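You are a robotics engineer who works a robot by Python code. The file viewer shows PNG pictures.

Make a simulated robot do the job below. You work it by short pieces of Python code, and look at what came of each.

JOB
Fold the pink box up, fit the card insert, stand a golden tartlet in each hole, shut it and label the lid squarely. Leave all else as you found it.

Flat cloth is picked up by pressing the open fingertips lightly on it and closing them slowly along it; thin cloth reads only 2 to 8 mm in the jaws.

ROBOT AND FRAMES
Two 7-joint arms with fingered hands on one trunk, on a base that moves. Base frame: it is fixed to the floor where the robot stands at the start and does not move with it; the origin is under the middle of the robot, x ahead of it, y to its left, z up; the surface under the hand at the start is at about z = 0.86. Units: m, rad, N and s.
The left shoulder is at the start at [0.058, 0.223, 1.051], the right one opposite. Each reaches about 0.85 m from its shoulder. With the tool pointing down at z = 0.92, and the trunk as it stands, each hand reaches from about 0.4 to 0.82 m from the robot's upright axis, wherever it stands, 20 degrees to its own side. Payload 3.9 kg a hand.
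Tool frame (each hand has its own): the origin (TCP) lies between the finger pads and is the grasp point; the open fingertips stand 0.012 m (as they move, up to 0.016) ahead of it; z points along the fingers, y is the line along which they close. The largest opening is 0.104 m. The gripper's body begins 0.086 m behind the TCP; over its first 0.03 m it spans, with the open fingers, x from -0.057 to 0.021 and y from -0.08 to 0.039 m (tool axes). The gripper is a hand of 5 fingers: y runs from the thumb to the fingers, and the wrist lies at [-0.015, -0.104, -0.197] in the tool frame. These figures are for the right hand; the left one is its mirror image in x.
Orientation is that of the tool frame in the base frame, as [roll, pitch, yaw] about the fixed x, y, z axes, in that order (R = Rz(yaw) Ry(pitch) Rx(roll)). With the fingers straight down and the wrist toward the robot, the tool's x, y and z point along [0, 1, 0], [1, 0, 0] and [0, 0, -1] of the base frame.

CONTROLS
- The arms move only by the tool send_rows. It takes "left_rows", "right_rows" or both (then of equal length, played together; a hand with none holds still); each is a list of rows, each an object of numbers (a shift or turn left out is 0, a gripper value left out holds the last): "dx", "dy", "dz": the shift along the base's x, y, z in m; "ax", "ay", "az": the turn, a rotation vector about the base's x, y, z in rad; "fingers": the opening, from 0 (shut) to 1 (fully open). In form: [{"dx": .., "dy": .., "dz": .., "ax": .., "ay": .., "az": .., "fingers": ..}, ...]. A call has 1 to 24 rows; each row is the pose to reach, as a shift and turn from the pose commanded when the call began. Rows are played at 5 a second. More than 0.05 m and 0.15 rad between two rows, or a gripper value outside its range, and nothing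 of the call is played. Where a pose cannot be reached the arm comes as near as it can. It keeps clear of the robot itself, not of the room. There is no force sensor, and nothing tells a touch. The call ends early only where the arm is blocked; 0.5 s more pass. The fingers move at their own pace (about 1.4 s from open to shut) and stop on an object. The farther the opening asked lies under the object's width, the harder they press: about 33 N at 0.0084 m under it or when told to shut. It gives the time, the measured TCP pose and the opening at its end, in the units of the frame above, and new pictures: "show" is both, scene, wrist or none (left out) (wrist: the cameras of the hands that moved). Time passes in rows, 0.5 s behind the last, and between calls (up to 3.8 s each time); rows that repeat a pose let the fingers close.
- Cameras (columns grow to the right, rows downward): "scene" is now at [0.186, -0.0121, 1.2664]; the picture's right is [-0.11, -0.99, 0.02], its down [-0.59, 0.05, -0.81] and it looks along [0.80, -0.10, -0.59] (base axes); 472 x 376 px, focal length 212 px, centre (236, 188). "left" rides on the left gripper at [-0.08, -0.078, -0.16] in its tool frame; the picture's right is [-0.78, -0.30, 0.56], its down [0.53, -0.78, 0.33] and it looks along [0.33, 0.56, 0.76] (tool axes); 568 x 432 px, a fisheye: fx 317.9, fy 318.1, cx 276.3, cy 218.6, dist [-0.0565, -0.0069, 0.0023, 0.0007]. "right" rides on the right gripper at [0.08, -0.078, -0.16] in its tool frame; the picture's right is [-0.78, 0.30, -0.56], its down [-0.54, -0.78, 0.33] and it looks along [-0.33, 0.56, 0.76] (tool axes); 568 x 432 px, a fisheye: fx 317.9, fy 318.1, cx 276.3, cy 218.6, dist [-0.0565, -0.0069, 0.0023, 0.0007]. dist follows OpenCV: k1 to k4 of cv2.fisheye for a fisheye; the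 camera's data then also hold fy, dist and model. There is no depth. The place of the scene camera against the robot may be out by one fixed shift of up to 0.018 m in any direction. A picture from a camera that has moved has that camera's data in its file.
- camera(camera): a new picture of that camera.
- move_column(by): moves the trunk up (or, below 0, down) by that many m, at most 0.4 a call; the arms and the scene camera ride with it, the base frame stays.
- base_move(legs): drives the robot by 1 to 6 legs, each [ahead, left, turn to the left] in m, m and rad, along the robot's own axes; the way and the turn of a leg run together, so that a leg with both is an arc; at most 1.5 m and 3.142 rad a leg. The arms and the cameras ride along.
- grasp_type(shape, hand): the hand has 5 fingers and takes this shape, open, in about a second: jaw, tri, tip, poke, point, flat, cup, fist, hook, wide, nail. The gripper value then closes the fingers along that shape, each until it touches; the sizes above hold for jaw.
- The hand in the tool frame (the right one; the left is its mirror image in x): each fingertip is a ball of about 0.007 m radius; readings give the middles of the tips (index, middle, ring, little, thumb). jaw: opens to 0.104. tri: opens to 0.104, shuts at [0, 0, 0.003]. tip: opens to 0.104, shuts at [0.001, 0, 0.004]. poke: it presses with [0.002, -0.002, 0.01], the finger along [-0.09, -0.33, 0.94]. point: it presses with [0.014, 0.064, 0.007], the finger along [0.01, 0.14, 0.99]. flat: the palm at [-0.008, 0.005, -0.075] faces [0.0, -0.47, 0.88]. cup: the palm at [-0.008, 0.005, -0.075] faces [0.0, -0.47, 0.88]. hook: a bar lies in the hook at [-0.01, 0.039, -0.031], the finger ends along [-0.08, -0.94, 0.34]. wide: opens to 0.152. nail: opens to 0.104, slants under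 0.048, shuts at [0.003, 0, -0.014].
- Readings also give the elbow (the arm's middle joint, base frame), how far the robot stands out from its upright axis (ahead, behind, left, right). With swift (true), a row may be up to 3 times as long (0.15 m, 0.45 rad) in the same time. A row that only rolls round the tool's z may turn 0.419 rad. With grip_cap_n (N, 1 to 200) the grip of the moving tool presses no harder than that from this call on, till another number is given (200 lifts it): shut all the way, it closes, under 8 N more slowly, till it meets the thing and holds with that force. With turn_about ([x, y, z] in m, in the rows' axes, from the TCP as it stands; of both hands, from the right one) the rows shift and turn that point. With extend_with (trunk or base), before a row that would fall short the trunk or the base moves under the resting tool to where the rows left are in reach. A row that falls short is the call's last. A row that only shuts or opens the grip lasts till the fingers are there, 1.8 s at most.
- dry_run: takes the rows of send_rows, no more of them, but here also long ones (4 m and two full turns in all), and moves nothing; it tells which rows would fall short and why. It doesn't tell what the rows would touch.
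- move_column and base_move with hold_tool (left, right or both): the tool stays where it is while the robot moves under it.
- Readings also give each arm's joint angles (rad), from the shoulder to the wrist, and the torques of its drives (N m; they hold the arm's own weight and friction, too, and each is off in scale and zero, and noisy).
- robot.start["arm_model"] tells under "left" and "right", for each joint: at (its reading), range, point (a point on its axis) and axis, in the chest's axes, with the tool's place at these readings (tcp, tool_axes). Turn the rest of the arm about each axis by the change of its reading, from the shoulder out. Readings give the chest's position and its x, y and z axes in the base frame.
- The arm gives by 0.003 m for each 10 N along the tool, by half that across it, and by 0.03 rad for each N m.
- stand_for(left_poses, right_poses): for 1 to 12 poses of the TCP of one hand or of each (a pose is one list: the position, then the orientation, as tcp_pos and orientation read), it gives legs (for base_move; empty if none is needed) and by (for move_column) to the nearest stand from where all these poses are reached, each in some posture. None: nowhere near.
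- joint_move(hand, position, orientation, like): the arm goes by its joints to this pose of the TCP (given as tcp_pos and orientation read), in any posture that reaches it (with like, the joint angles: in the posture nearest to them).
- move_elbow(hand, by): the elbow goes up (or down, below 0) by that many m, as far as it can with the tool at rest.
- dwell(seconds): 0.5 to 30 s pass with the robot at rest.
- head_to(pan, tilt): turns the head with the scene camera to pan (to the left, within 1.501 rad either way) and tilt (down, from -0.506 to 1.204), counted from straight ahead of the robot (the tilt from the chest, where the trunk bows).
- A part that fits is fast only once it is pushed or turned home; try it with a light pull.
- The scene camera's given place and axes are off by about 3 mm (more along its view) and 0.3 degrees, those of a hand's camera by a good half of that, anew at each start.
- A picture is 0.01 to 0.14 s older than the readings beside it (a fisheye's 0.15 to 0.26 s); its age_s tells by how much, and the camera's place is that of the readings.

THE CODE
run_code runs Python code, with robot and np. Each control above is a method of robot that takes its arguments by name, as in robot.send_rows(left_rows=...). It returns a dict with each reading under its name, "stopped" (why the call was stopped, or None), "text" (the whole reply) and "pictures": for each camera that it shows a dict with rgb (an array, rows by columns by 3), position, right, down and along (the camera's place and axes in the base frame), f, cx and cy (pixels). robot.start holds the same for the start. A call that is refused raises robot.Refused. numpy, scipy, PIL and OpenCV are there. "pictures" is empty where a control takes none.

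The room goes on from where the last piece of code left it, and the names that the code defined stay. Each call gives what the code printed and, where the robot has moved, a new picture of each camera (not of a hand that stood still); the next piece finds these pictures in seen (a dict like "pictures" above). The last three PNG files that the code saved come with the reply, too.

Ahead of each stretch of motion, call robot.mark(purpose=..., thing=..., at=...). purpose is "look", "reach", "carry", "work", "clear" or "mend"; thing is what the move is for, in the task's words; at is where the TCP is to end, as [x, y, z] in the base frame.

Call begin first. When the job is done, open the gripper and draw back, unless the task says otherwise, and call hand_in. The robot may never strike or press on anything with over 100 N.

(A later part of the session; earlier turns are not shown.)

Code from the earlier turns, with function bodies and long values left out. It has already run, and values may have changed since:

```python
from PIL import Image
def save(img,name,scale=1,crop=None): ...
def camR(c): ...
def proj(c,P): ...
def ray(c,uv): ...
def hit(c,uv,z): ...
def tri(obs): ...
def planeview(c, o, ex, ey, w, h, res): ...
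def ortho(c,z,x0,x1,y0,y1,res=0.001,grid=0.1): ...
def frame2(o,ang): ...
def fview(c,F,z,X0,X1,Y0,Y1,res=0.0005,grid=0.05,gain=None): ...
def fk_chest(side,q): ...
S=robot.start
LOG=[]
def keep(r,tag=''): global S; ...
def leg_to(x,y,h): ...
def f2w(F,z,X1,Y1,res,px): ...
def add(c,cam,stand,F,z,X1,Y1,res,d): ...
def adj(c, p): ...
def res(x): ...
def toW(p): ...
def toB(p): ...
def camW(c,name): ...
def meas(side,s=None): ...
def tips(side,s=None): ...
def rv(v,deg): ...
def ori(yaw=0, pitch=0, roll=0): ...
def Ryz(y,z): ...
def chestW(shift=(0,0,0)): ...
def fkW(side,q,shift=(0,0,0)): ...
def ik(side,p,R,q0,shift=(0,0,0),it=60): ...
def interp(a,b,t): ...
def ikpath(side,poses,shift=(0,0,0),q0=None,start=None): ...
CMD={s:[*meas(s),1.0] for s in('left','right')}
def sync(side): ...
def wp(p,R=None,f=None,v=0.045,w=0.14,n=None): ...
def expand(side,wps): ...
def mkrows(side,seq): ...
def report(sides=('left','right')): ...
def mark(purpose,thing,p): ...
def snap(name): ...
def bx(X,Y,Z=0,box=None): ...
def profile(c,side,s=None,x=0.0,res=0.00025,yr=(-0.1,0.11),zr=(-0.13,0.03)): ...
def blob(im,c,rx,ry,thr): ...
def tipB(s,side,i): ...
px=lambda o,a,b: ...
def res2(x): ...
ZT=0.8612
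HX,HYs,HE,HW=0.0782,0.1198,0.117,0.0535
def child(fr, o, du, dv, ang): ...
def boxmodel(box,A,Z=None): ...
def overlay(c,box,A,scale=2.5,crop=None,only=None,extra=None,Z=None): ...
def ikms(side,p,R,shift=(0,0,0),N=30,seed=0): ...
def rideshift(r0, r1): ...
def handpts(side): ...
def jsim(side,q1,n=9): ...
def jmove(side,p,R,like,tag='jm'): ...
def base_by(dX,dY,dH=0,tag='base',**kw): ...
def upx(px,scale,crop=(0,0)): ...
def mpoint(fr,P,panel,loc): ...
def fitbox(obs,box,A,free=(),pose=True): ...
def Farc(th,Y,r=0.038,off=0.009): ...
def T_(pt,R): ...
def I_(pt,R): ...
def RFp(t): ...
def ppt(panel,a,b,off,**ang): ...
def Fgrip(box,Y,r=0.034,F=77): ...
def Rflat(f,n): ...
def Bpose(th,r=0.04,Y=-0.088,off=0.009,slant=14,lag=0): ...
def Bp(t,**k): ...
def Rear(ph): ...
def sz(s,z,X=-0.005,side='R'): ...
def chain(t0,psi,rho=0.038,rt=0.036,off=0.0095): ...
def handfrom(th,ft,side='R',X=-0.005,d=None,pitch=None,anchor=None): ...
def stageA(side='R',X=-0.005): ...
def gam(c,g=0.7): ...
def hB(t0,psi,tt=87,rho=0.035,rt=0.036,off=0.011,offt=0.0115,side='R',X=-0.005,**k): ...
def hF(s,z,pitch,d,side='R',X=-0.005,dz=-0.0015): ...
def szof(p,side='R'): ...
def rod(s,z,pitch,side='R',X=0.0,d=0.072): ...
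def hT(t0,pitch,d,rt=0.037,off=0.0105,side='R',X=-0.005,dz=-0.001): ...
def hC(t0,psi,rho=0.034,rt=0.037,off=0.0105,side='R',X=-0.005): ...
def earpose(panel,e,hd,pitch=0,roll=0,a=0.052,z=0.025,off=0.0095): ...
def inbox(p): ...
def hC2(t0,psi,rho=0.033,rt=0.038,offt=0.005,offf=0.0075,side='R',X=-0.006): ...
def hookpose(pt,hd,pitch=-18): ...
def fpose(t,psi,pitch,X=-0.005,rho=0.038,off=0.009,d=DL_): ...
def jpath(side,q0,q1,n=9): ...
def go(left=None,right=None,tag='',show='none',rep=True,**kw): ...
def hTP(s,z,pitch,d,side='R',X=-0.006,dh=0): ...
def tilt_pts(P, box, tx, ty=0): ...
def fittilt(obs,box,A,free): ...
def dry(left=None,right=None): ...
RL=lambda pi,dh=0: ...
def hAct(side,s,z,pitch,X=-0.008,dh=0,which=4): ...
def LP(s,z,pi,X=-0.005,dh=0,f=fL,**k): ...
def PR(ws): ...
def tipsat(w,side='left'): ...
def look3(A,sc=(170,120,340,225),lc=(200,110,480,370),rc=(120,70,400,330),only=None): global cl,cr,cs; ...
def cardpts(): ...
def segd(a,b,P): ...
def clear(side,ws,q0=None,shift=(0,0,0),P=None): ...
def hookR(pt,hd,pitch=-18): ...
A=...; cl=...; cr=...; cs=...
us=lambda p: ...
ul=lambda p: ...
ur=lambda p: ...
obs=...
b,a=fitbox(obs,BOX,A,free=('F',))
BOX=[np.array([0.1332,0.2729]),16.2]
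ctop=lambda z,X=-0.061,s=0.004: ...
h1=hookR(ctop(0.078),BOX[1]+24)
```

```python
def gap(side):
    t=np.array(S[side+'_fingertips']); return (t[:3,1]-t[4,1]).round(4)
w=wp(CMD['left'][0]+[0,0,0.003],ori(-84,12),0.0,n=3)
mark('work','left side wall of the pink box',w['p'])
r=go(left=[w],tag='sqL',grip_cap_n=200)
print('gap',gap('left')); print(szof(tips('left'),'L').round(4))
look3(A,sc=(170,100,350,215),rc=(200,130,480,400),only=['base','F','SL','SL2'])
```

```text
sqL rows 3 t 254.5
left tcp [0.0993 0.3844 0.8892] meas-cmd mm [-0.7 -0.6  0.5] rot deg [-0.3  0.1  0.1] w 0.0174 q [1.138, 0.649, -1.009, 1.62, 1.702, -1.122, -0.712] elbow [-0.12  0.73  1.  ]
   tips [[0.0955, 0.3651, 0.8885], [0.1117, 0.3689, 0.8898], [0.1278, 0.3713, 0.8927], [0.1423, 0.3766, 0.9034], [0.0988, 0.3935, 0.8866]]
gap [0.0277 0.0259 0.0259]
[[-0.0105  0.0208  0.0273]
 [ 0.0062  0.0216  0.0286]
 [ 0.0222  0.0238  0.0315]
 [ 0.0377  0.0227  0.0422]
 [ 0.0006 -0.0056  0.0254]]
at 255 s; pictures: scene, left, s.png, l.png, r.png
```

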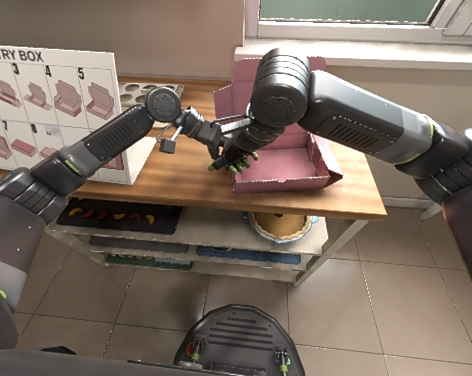

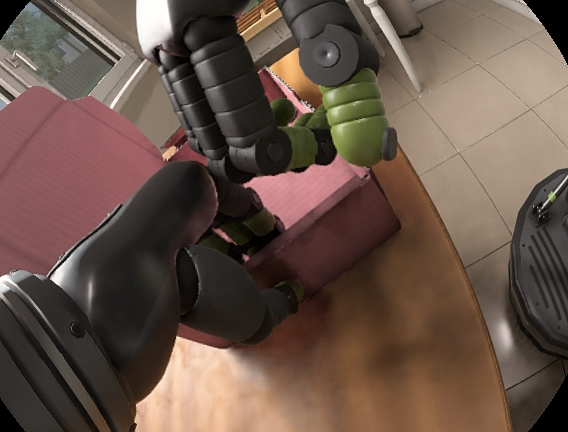

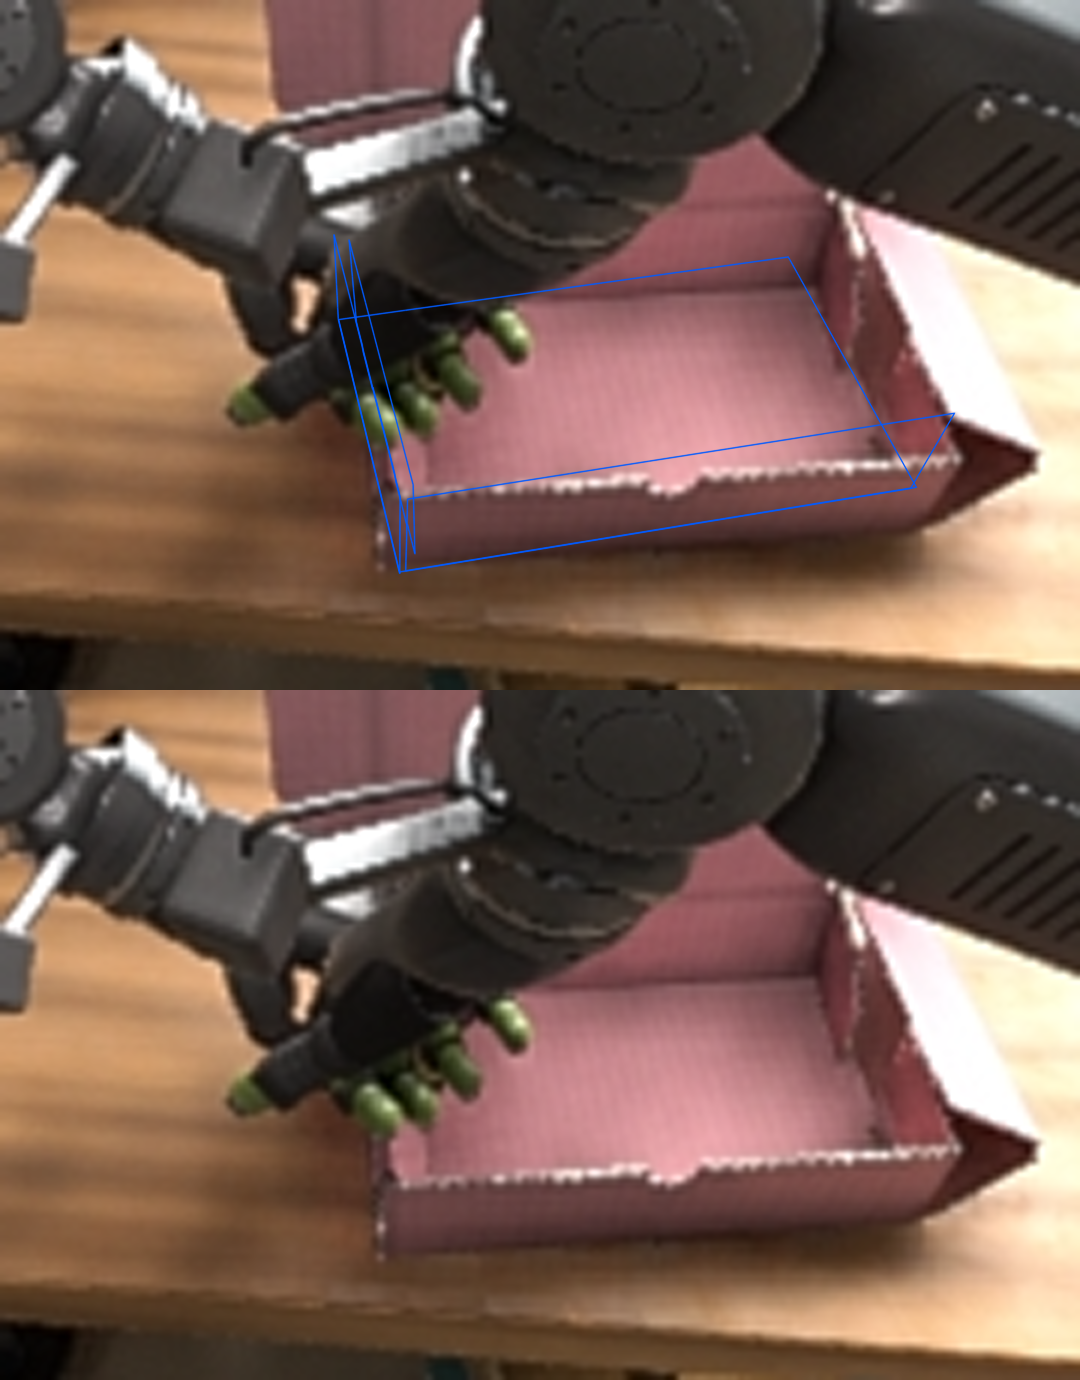

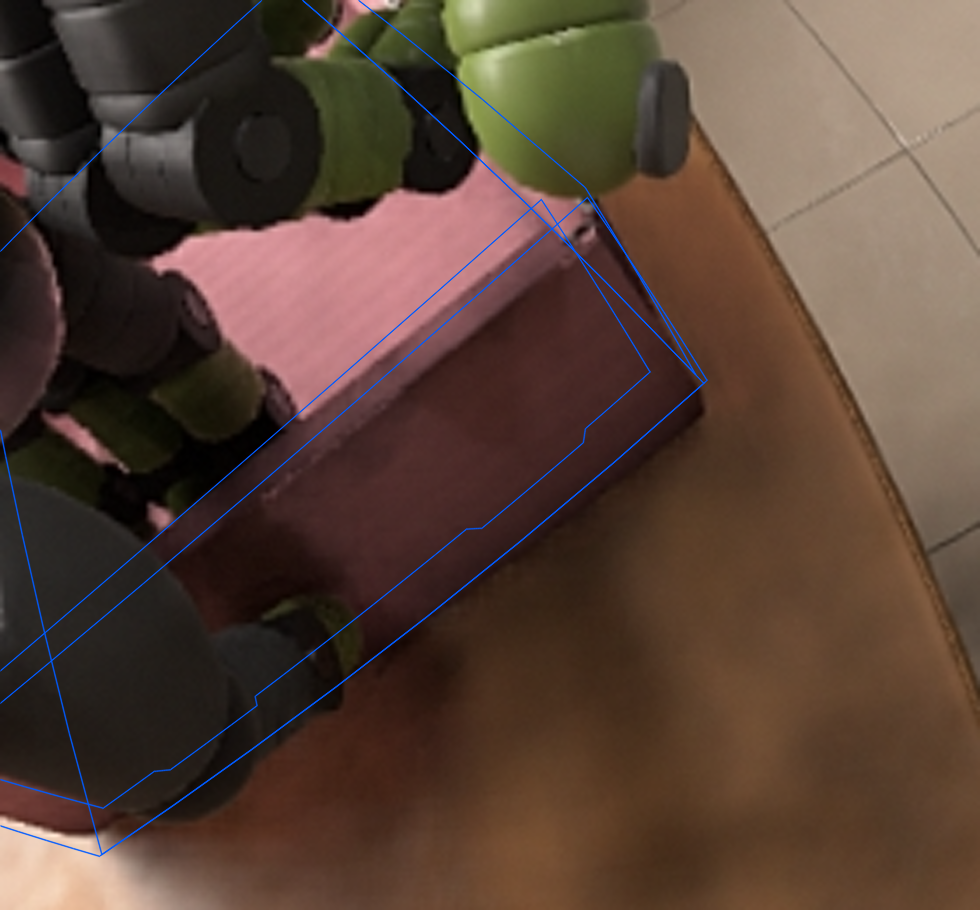

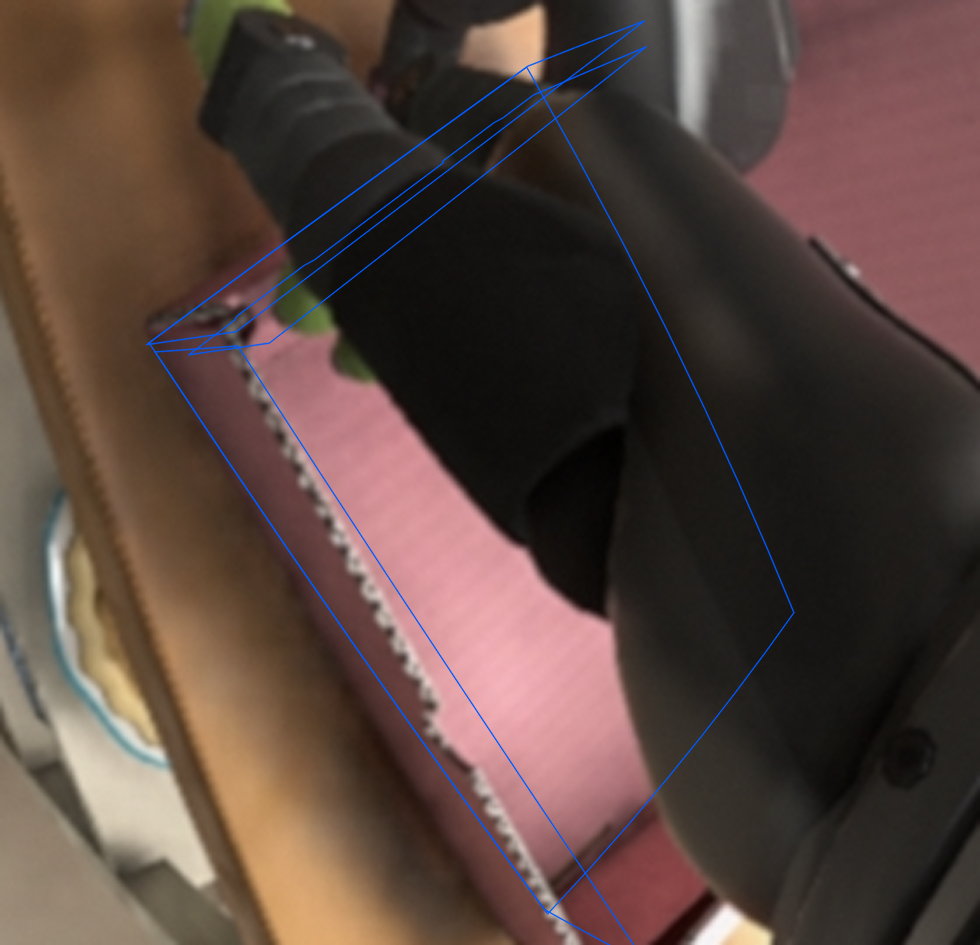

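```python
us=lambda p:upx(p,6,(170,100)); ul=lambda p:upx(p,3.5,(200,110)); ur=lambda p:upx(p,3.5,(200,130))
obs=[(cs,'F',(0,HE),us((386,568))),(cs,'F',(HW,HE),us((387,495))),(cs,'F',(HW,-HE),us((957,458))),(cs,'F',(0,-HE),us((922,528))),(cs,'B',(0,-HE),us((820,288))),
(cl,'SL',(0,-0.079),ul((706,410))),(cl,'F',(HW,HE),ul((596,222))),
(cr,'F',(HW,HE),ur((226,322))),(cr,'SL',(0,-0.079),ur((150,326)))]
b,a=fitbox(obs,BOX,A,free=('F',))
b2,a2,tl=fittilt(obs,b,a,('F',))
BOX=[np.array(b[0]),float(b[1])]
A=dict(A); A.update(F=89,SL1=85,SL2=80)
im1=np.hstack([overlay(cl,BOX,A,scale=9,crop=(310,150,390,230),only=o) for o in(['SL','SL1','SL2','F'],['x'])])
im2=np.hstack([overlay(cr,BOX,A,scale=9,crop=(230,190,310,270),only=o) for o in(['SL','SL1','SL2','F'],['x'])])
Image.fromarray(np.vstack([im1,im2])).save('l.png')
Image.fromarray(np.hstack([overlay(cs,BOX,A,scale=14,crop=(220,155,265,200),only=o) for o in(['SL','SL1','SL2','F'],['x'])])).save('s.png')
```

```text
fit [array([0.1246, 0.2673]), np.float64(9.856338352852303)] {'F': 86.0} res [1.1 1.1 1.3 0.6 0.6 0.2 2.8 1.2 2.2]
fit [array([0.1249, 0.2665]), np.float64(9.936655423880664)] tilt [ 0.4 -1.4] {'F': 88.0} res [1.4 1.4 1.4 0.4 1.6 0.7 0.6 1.  1.4]
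at 255 s; pictures: l.png, s.png
```

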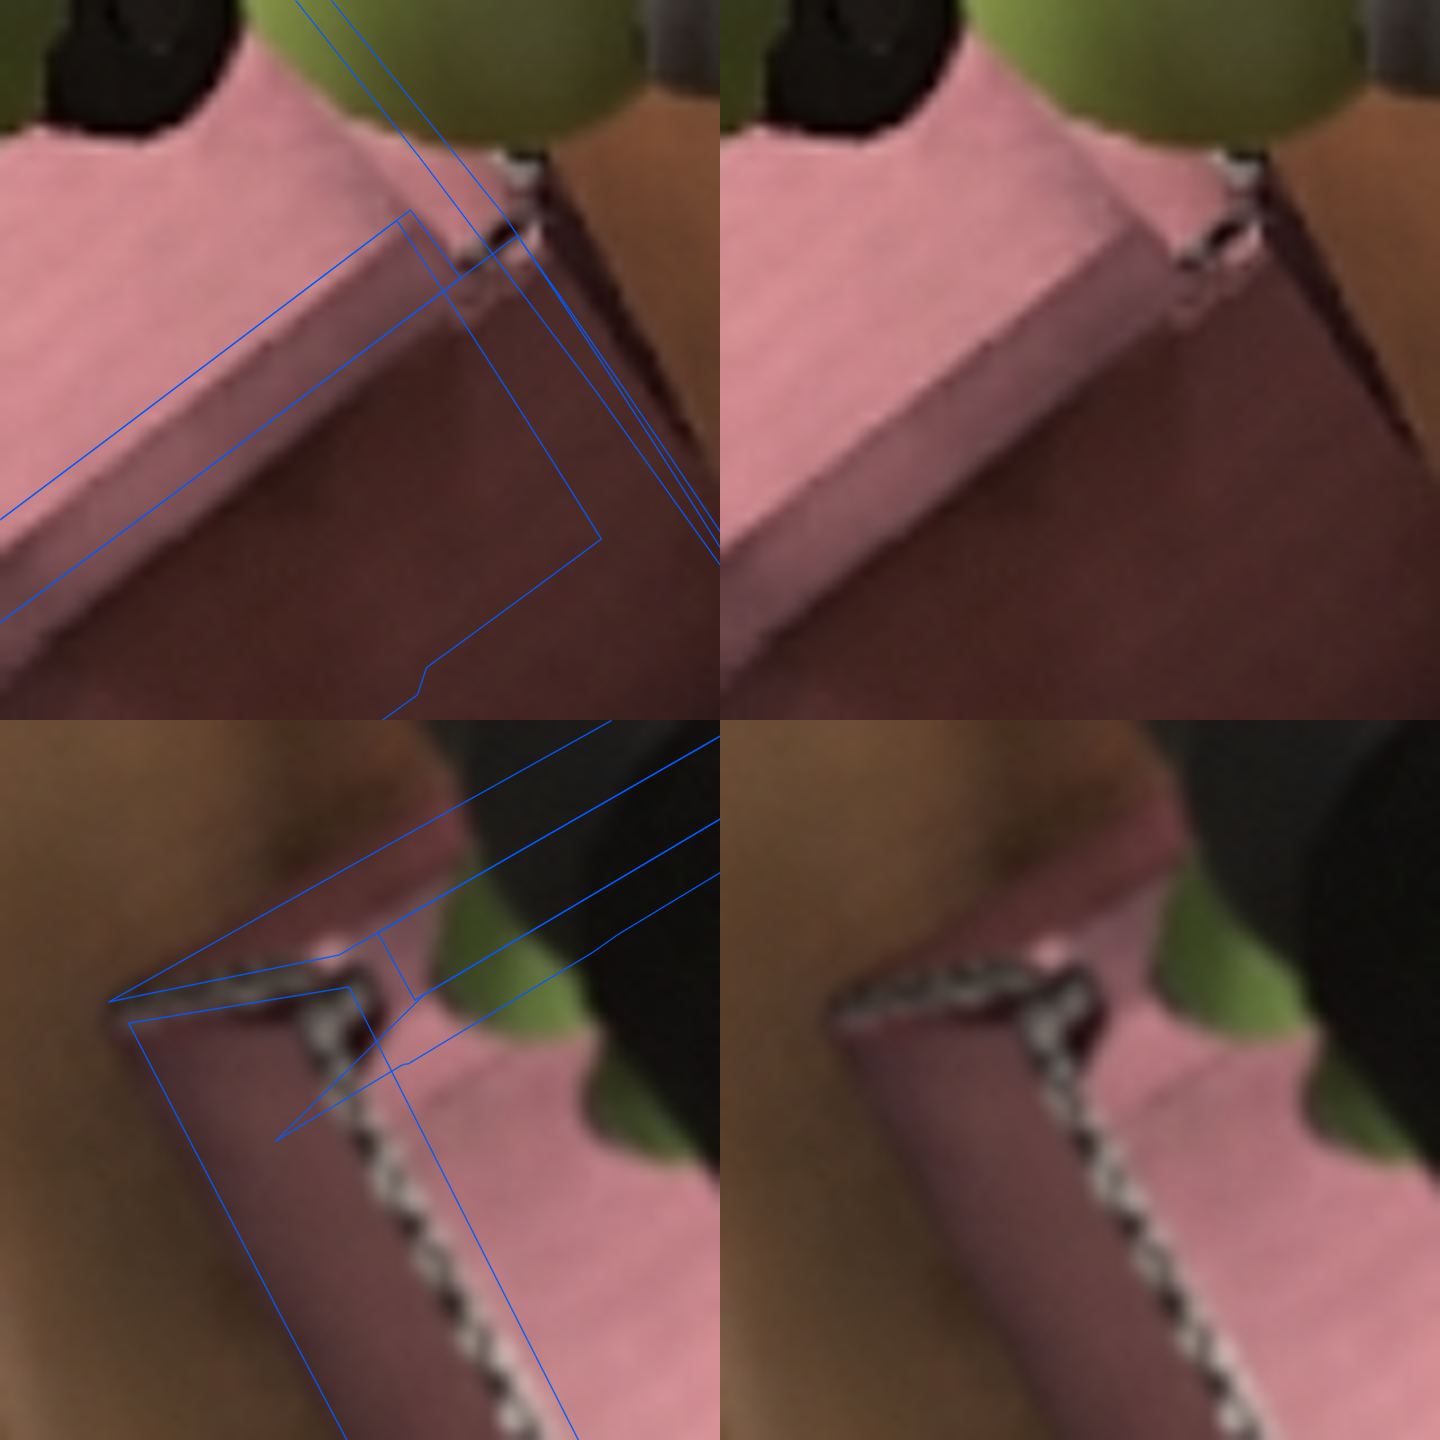

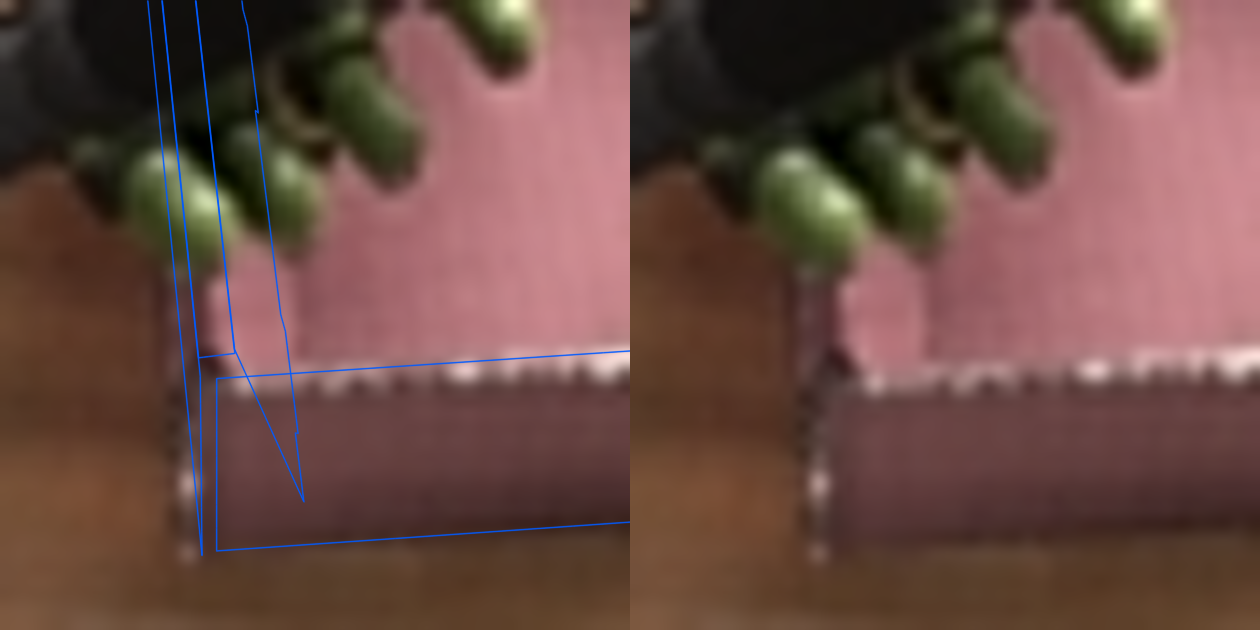

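```python
print(szof(tips('left'),'L').round(4))
p0=CMD['left'][0].copy(); yv=ori(-84,0)[:,1]
W=[wp(p0+yv*0.003+[0,0,-0.004],ori(-84,11),0.235,n=2),wp(p0+yv*0.004+[0,0,-0.017],ori(-84,10),0.235,n=3)]
mark('work','left side wall of the pink box',W[-1]['p'])
r=go(left=W,tag='lowL')
print('gap',gap('left')); print(szof(tips('left'),'L').round(4))
```

```text
[[-0.0119  0.0185  0.0273]
 [ 0.0047  0.0175  0.0286]
 [ 0.0209  0.0179  0.0315]
 [ 0.0362  0.0152  0.0422]
 [-0.0038 -0.0089  0.0254]]
lowL rows 5 t 256.0
left tcp [0.102  0.3825 0.874 ] meas-cmd mm [1.6 1.5 2.3] rot deg [-0.3 -0.   0.1] w 0.0266 q [1.147, 0.634, -1.056, 1.597, 1.681, -1.107, -0.716] elbow [-0.12  0.73  1.  ]
   tips [[0.0982, 0.3598, 0.874], [0.1148, 0.3619, 0.8735], [0.1304, 0.3664, 0.8782], [0.1461, 0.3721, 0.8893], [0.1005, 0.397, 0.8691]]
gap [0.037  0.0366 0.0346]
[[-0.0102  0.0242  0.0128]
 [ 0.0065  0.0249  0.0123]
 [ 0.0227  0.0231  0.017 ]
 [ 0.0391  0.0202  0.0281]
 [-0.0015 -0.0121  0.0079]]
at 256 s; pictures: scene, left
```

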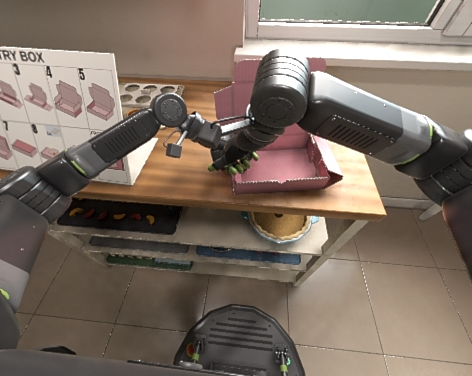

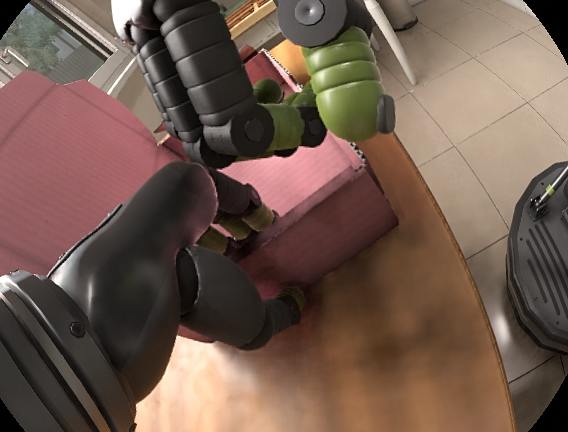

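```python
p1=CMD['left'][0].copy(); p1[2]=ZT+0.015; p1+=-yv*0.003
W=[wp(p1,ori(-84,7),0.0,n=3),wp(p1,None,0.0,n=2)]
mark('work','left side wall of the pink box',p1)
r=go(left=W,tag='sqL2')
print('gap',gap('left')); print(szof(tips('left'),'L').round(4))
look3(A,sc=(170,100,350,215),rc=(200,130,480,400),only=['base','F','SL','SL2'])
```

```text
sqL2 rows 5 t 257.3
left tcp [0.1007 0.385  0.8758] meas-cmd mm [ 0.6  1.  -0.4] rot deg [-0.3  0.2 -0.2] w 0.0133 q [1.178, 0.625, -1.077, 1.6, 1.653, -1.145, -0.675] elbow [-0.11  0.72  1.01]
   tips [[0.0963, 0.3698, 0.8751], [0.1125, 0.3717, 0.8745], [0.129, 0.3748, 0.8783], [0.1446, 0.3773, 0.8892], [0.099, 0.3878, 0.8755]]
gap [0.0175 0.0172 0.0163]
[[-0.0103  0.014   0.0139]
 [ 0.0059  0.0149  0.0133]
 [ 0.0228  0.0147  0.0171]
 [ 0.0386  0.0149  0.028 ]
 [-0.0045 -0.0033  0.0143]]
at 257 s; pictures: scene, left, s.png, l.png, r.png
```

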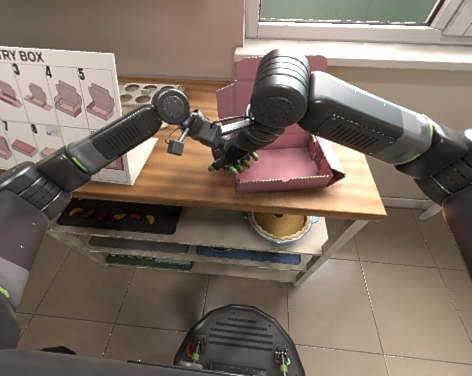

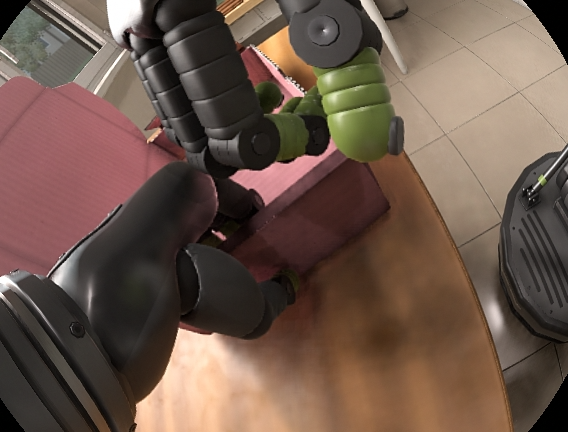

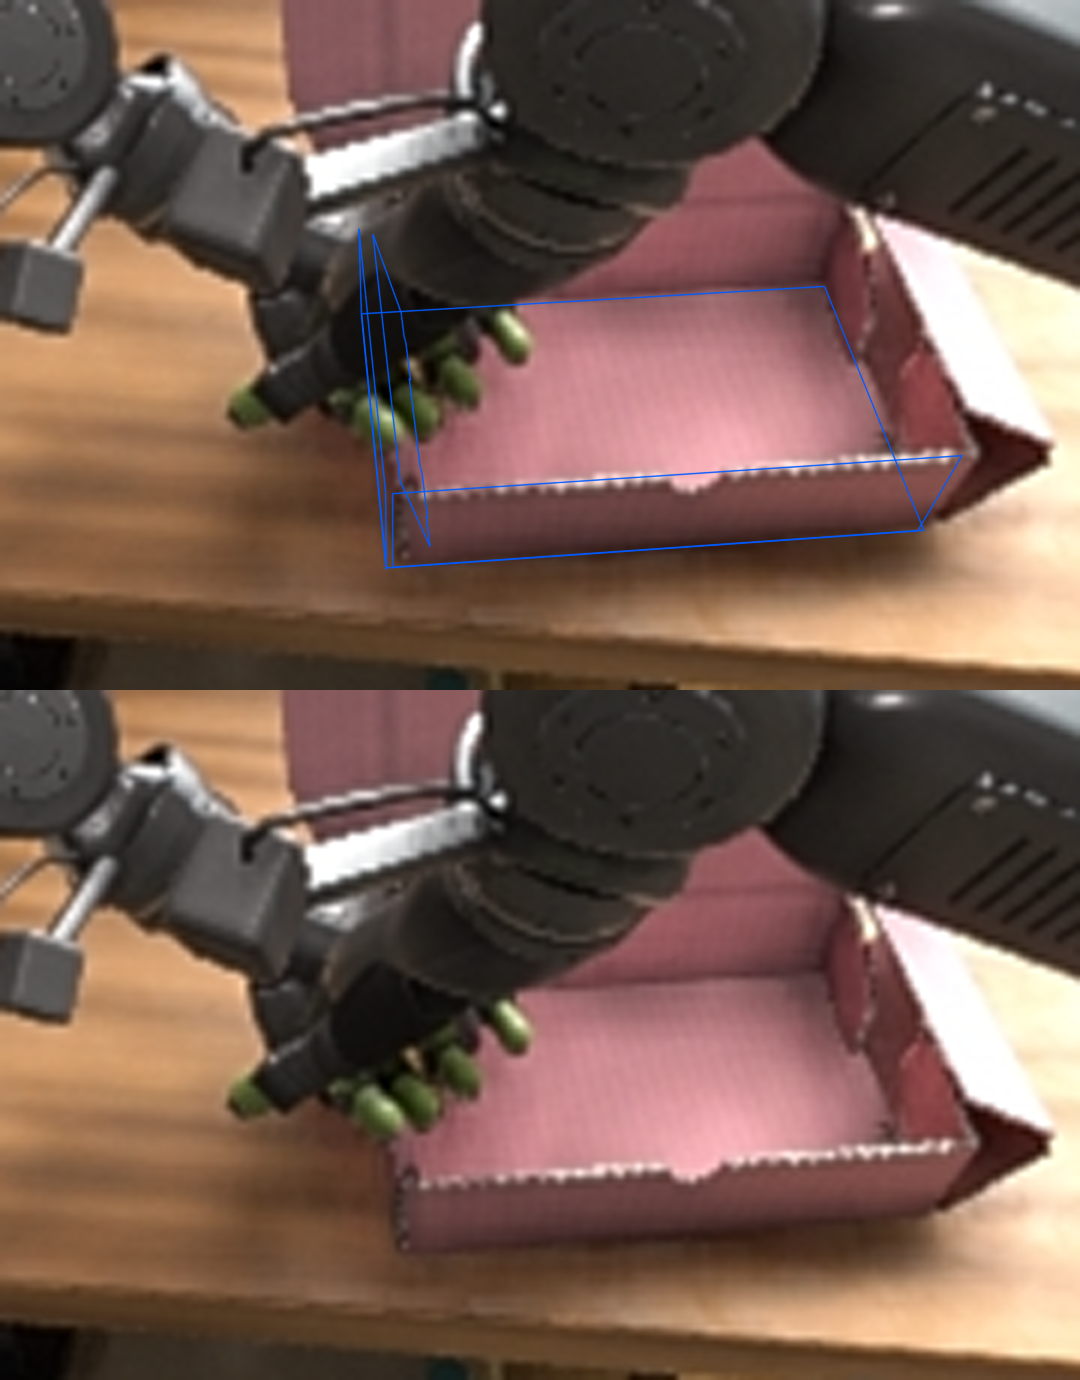

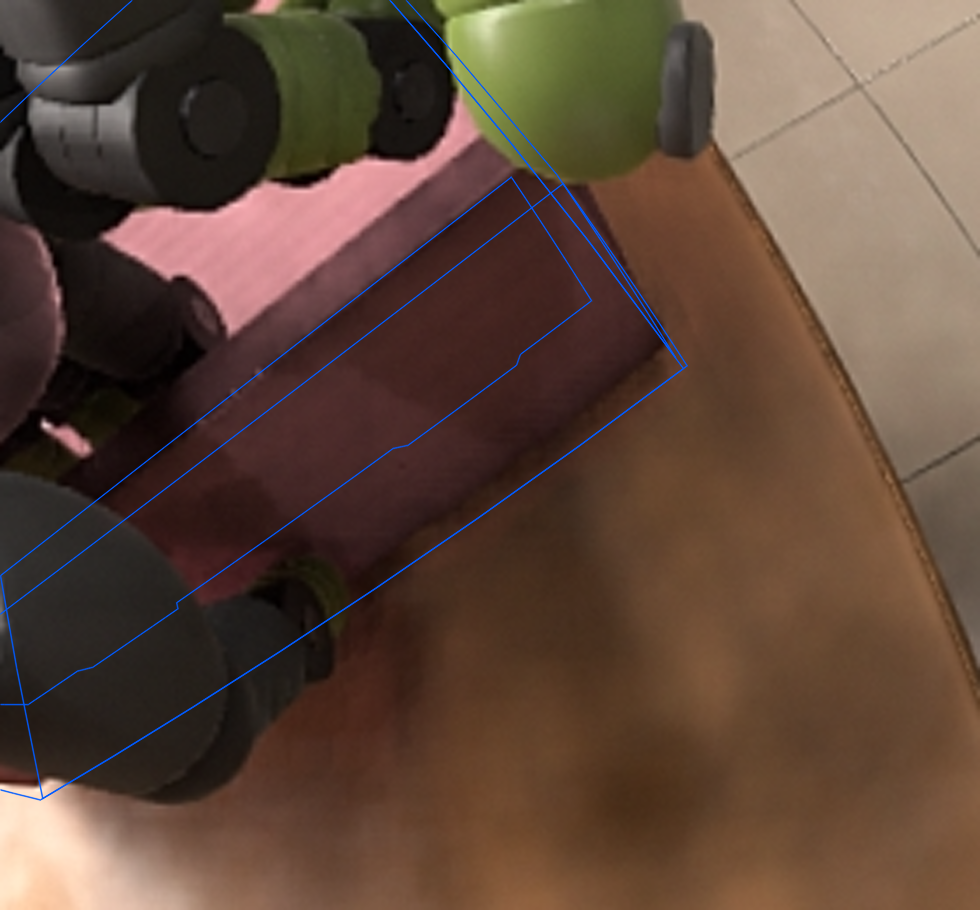

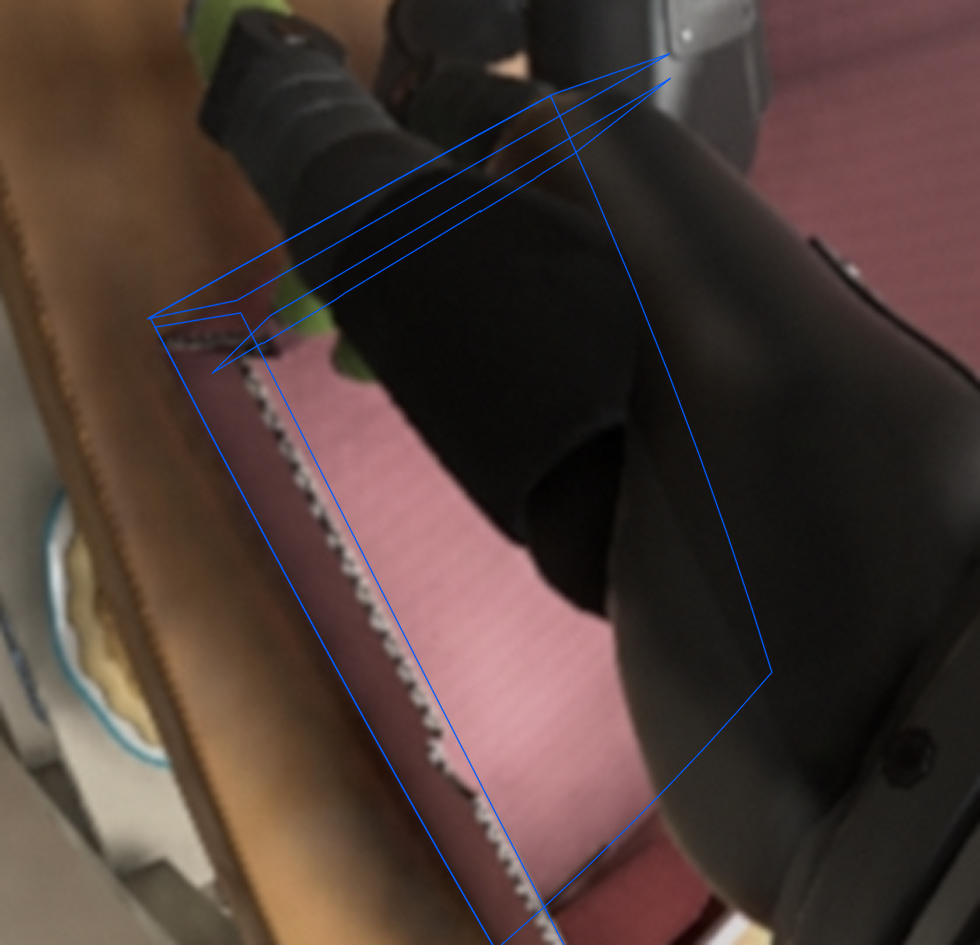

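```python
obs=[(cs,'F',(0,HE),us((408,558))),(cs,'F',(HW,HE),us((412,492))),(cs,'F',(HW,-HE),us((975,450))),(cs,'F',(0,-HE),us((938,520))),(cs,'B',(0,-HE),us((830,283))),
(cl,'SL',(0,-0.079),ul((668,345))),(cr,'F',(HW,HE),ur((243,358))),(cr,'SL',(0,-0.079),ur((165,343)))]
b2,a2,tl=fittilt(obs,BOX,A,('F',))
BOX=[np.array(b2[0]),float(b2[1])]
print(szof(tips('left'),'L').round(4))
hd=BOX[1]+26
W=[hookR(ctop(0.066,-0.058,0.0035),hd),hookR(ctop(0.056,-0.058,0.0035),hd),hookR(ctop(0.042,-0.058,0.0035),hd)]
W[0]['n']=2;W[1]['n']=2;W[2]['n']=3
Lw=wp(CMD['left'][0]+[0,0,-0.007],None,0.0,n=7)
if dry(right=W):
    mark('work','top of the left side wall',W[-1]['p'])
    r=go(left=[Lw],right=W,tag='topL')
    print('gap',gap('left')); print(szof(tips('left'),'L').round(4)); print(szof(tips('right'),'L').round(4))
    A.update(SL1=90,SL2=90)
    look3(A,sc=(170,100,350,215),rc=(200,130,480,400),only=['base','F','SL','SL1'])
```

```text
fit [array([0.1287, 0.2615]), np.float64(10.757920606260774)] tilt [-0.1 -0.9] {'F': 85.4} res [1.2 1.3 1.  1.5 1.  2.1 1.5 0.6]
[[-0.0117  0.0073  0.0139]
 [ 0.0046  0.0085  0.0133]
 [ 0.0215  0.0085  0.0171]
 [ 0.0372  0.009   0.028 ]
 [-0.0056 -0.0099  0.0143]]
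right every row is in reach
topL rows 7 t 259.1
left tcp [0.1009 0.3844 0.8731] meas-cmd mm [0.8 0.4 3.9] rot deg [-0.7  0.6  0.3] w 0.013 q [1.168, 0.62, -1.073, 1.578, 1.662, -1.141, -0.691] elbow [-0.11  0.72  1.01]
   tips [[0.0969, 0.3698, 0.8721], [0.1131, 0.3727, 0.8725], [0.1293, 0.3744, 0.8754], [0.145, 0.3771, 0.8862], [0.0995, 0.389, 0.8728]]
right tcp [0.0066 0.3455 0.9226] meas-cmd mm [0.5 1.6 6.4] rot deg [ 0.9 -2.  -0.3] w 0.0395 q [1.424, 0.314, -1.267, 1.906, 1.147, -1.625, 0.845] elbow [-0.05  0.02  1.06]
   tips [[0.0313, 0.3734, 0.929], [0.0418, 0.3595, 0.9241], [0.0495, 0.3425, 0.9297], [0.0587, 0.3252, 0.9468], [0.0245, 0.4199, 0.9487]]
gap [0.0186 0.0176 0.0181]
[[-0.011   0.0074  0.0109]
 [ 0.0054  0.0076  0.0113]
 [ 0.0217  0.009   0.0142]
 [ 0.0375  0.0092  0.025 ]
 [-0.0049 -0.011   0.0116]]
[[-0.0748 -0.0083  0.0678]
 [-0.0671  0.0072  0.0629]
 [-0.0627  0.0254  0.0685]
 [-0.0569  0.0442  0.0856]
 [-0.0728 -0.0553  0.0875]]
at 259 s; pictures: scene, right, left, s.png, l.png, r.png
```

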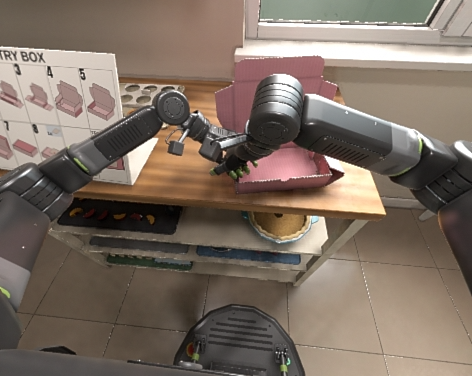

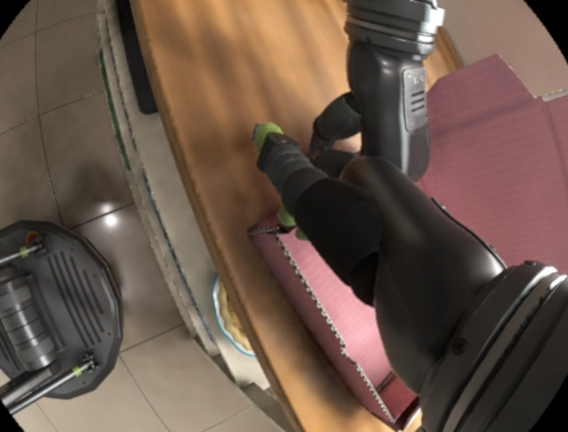

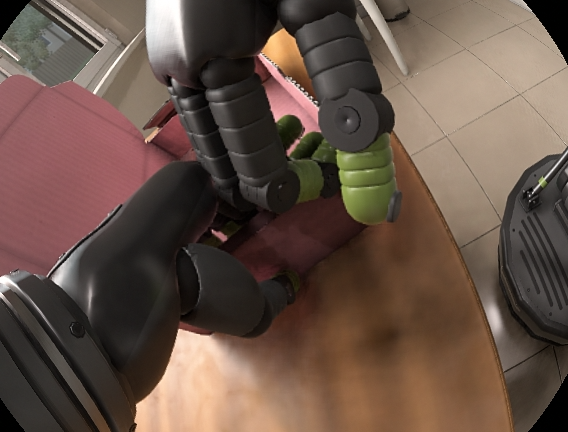

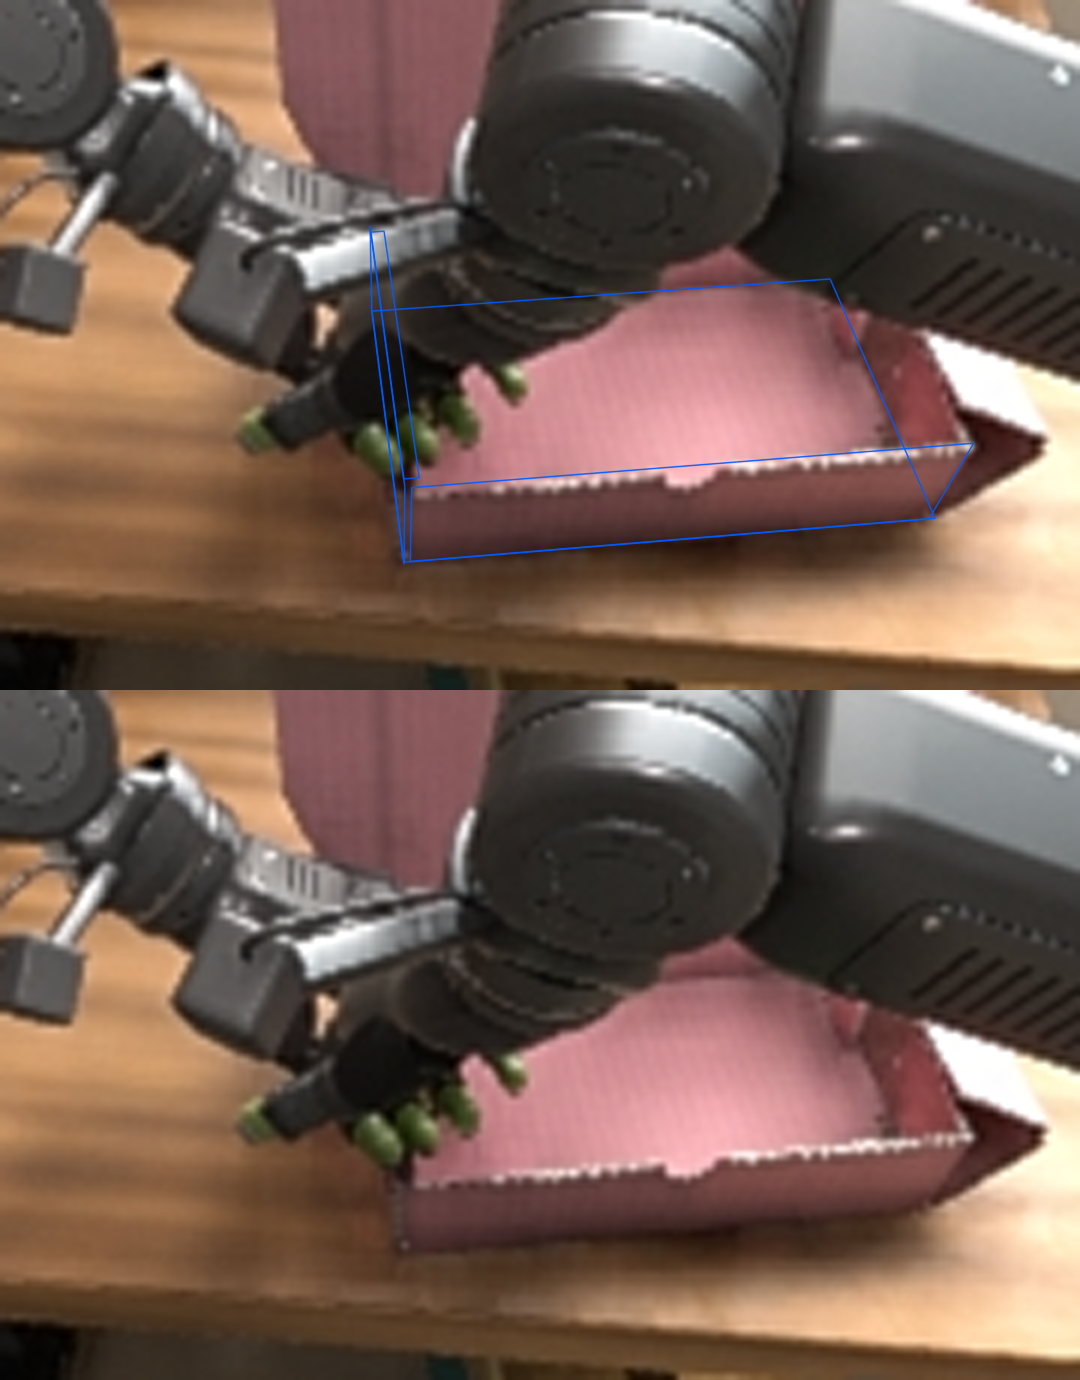

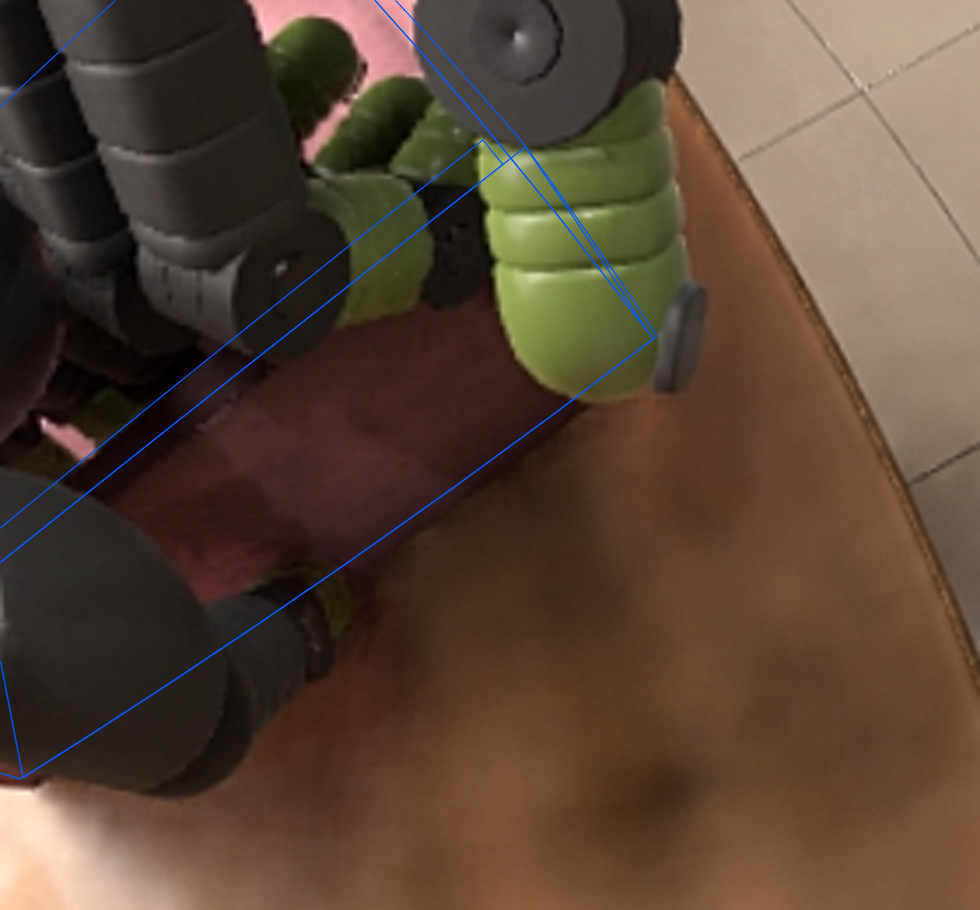

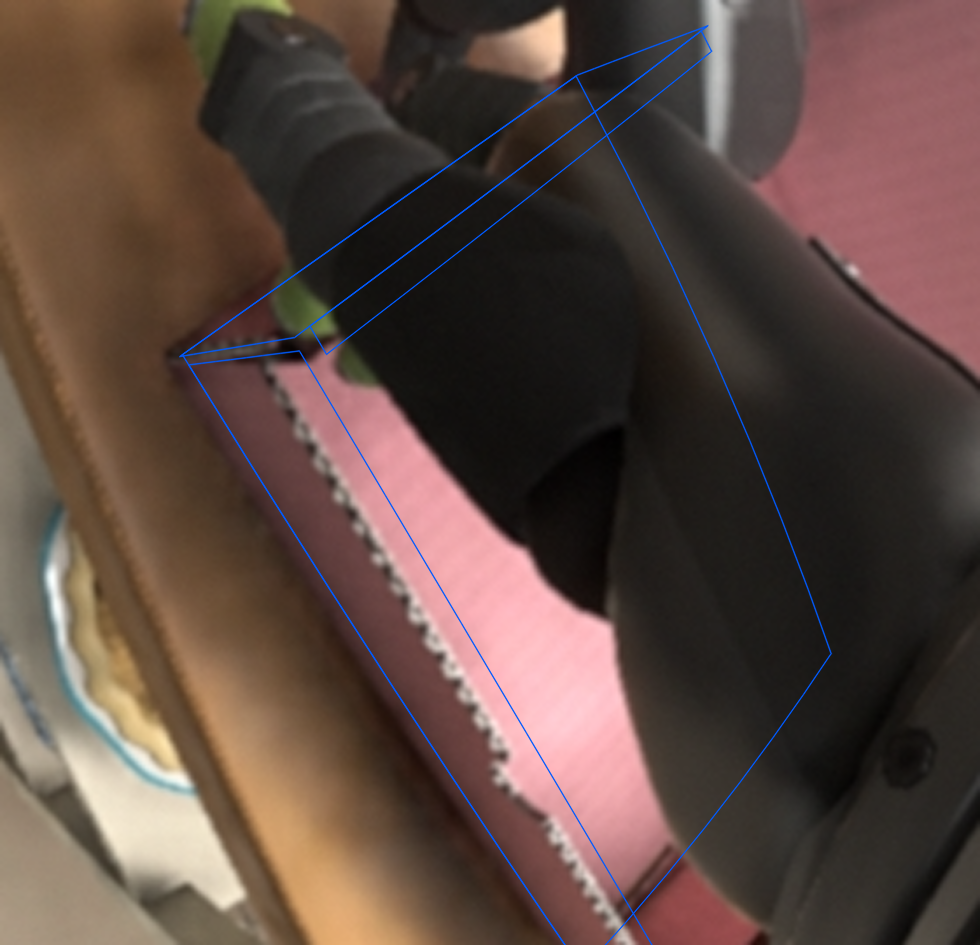

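```python
for i in (64,65,66,67): 
    s=LOG[i][1]; print(LOG[i][0],(tips('left',s)[:3,2]-ZT).round(4),meas('left',s)[0][2]-ZT,s['left_joint torques'])
print(S['right_joint torques'],LOG[-5][1]['right_joint torques'])
w=hookR(ctop(0.033,-0.058,0.0035),hd); w['n']=3
Lw=wp(CMD['left'][0]+[0,0,-0.002],None,0.0,n=3)
mark('work','top of the left side wall',w['p'])
r=go(left=[Lw],right=[w],tag='topL2')
print('gap',gap('left')); print(szof(tips('left'),'L').round(4)); print(szof(tips('right'),'L').round(4)); print(S['right_joint torques'])
look3(A,sc=(170,100,350,215),rc=(200,130,480,400),only=['base','F','SL','SL1'])
```

```text
Lover [0.0914 0.0842 0.09  ] 0.0855999999999999 [13.25, 0.85, 6.43, -2.3, -0.18, 0.46, 0.05]
topR [0.0671 0.065  0.0658] 0.06029999999999991 [7.75, 0.18, -0.08, 1.01, 0.25, -0.85, 0.03]
topR2 [0.0645 0.0631 0.0635] 0.05689999999999995 [2.65, -2.11, -4.69, 2.37, 0.6, -1.2, 0.05]
testR2 [0.1322 0.1249 0.1302] 0.11819999999999997 [14.66, -0.75, 7.13, -1.05, 0.08, 0.64, 0.02]
[10.82, 0.81, 1.98, -2.58, -0.29, 0.48, -0.06] [17.12, -0.76, 6.76, -0.95, -0.19, 0.35, 0.03]
topL2 rows 3 t 260.3
left tcp [0.101  0.3844 0.873 ] meas-cmd mm [0.9 0.4 5.8] rot deg [-0.8  0.4  0.4] w 0.0129 q [1.166, 0.62, -1.072, 1.576, 1.662, -1.14, -0.693] elbow [-0.11  0.73  1.  ]
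   tips [[0.097, 0.3698, 0.872], [0.1119, 0.3722, 0.8729], [0.1294, 0.3745, 0.8754], [0.145, 0.3772, 0.8863], [0.1004, 0.3875, 0.8721]]
right tcp [0.0054 0.3461 0.9204] meas-cmd mm [-0.8  2.2 13.2] rot deg [ 1.7 -3.4 -0.1] w 0.0395 q [1.414, 0.326, -1.271, 1.925, 1.117, -1.606, 0.846] elbow [-0.05  0.01  1.05]
   tips [[0.0298, 0.3739, 0.9278], [0.0415, 0.3597, 0.9226], [0.0491, 0.3438, 0.9278], [0.0569, 0.3256, 0.9456], [0.0223, 0.4202, 0.9479]]
gap [0.017  0.0165 0.0165]
[[-0.0109  0.0074  0.0108]
 [ 0.0042  0.0079  0.0117]
 [ 0.0218  0.0089  0.0142]
 [ 0.0376  0.0091  0.0251]
 [-0.0043 -0.0093  0.0109]]
[[-0.0762 -0.0092  0.0666]
 [-0.0674  0.007   0.0614]
 [-0.0629  0.0241  0.0666]
 [-0.0586  0.0434  0.0844]
 [-0.0749 -0.056   0.0867]]
[5.2, 2.0, -3.04, -3.65, 0.49, -0.86, -0.01]
at 260 s; pictures: scene, s.png, l.png, r.png
```

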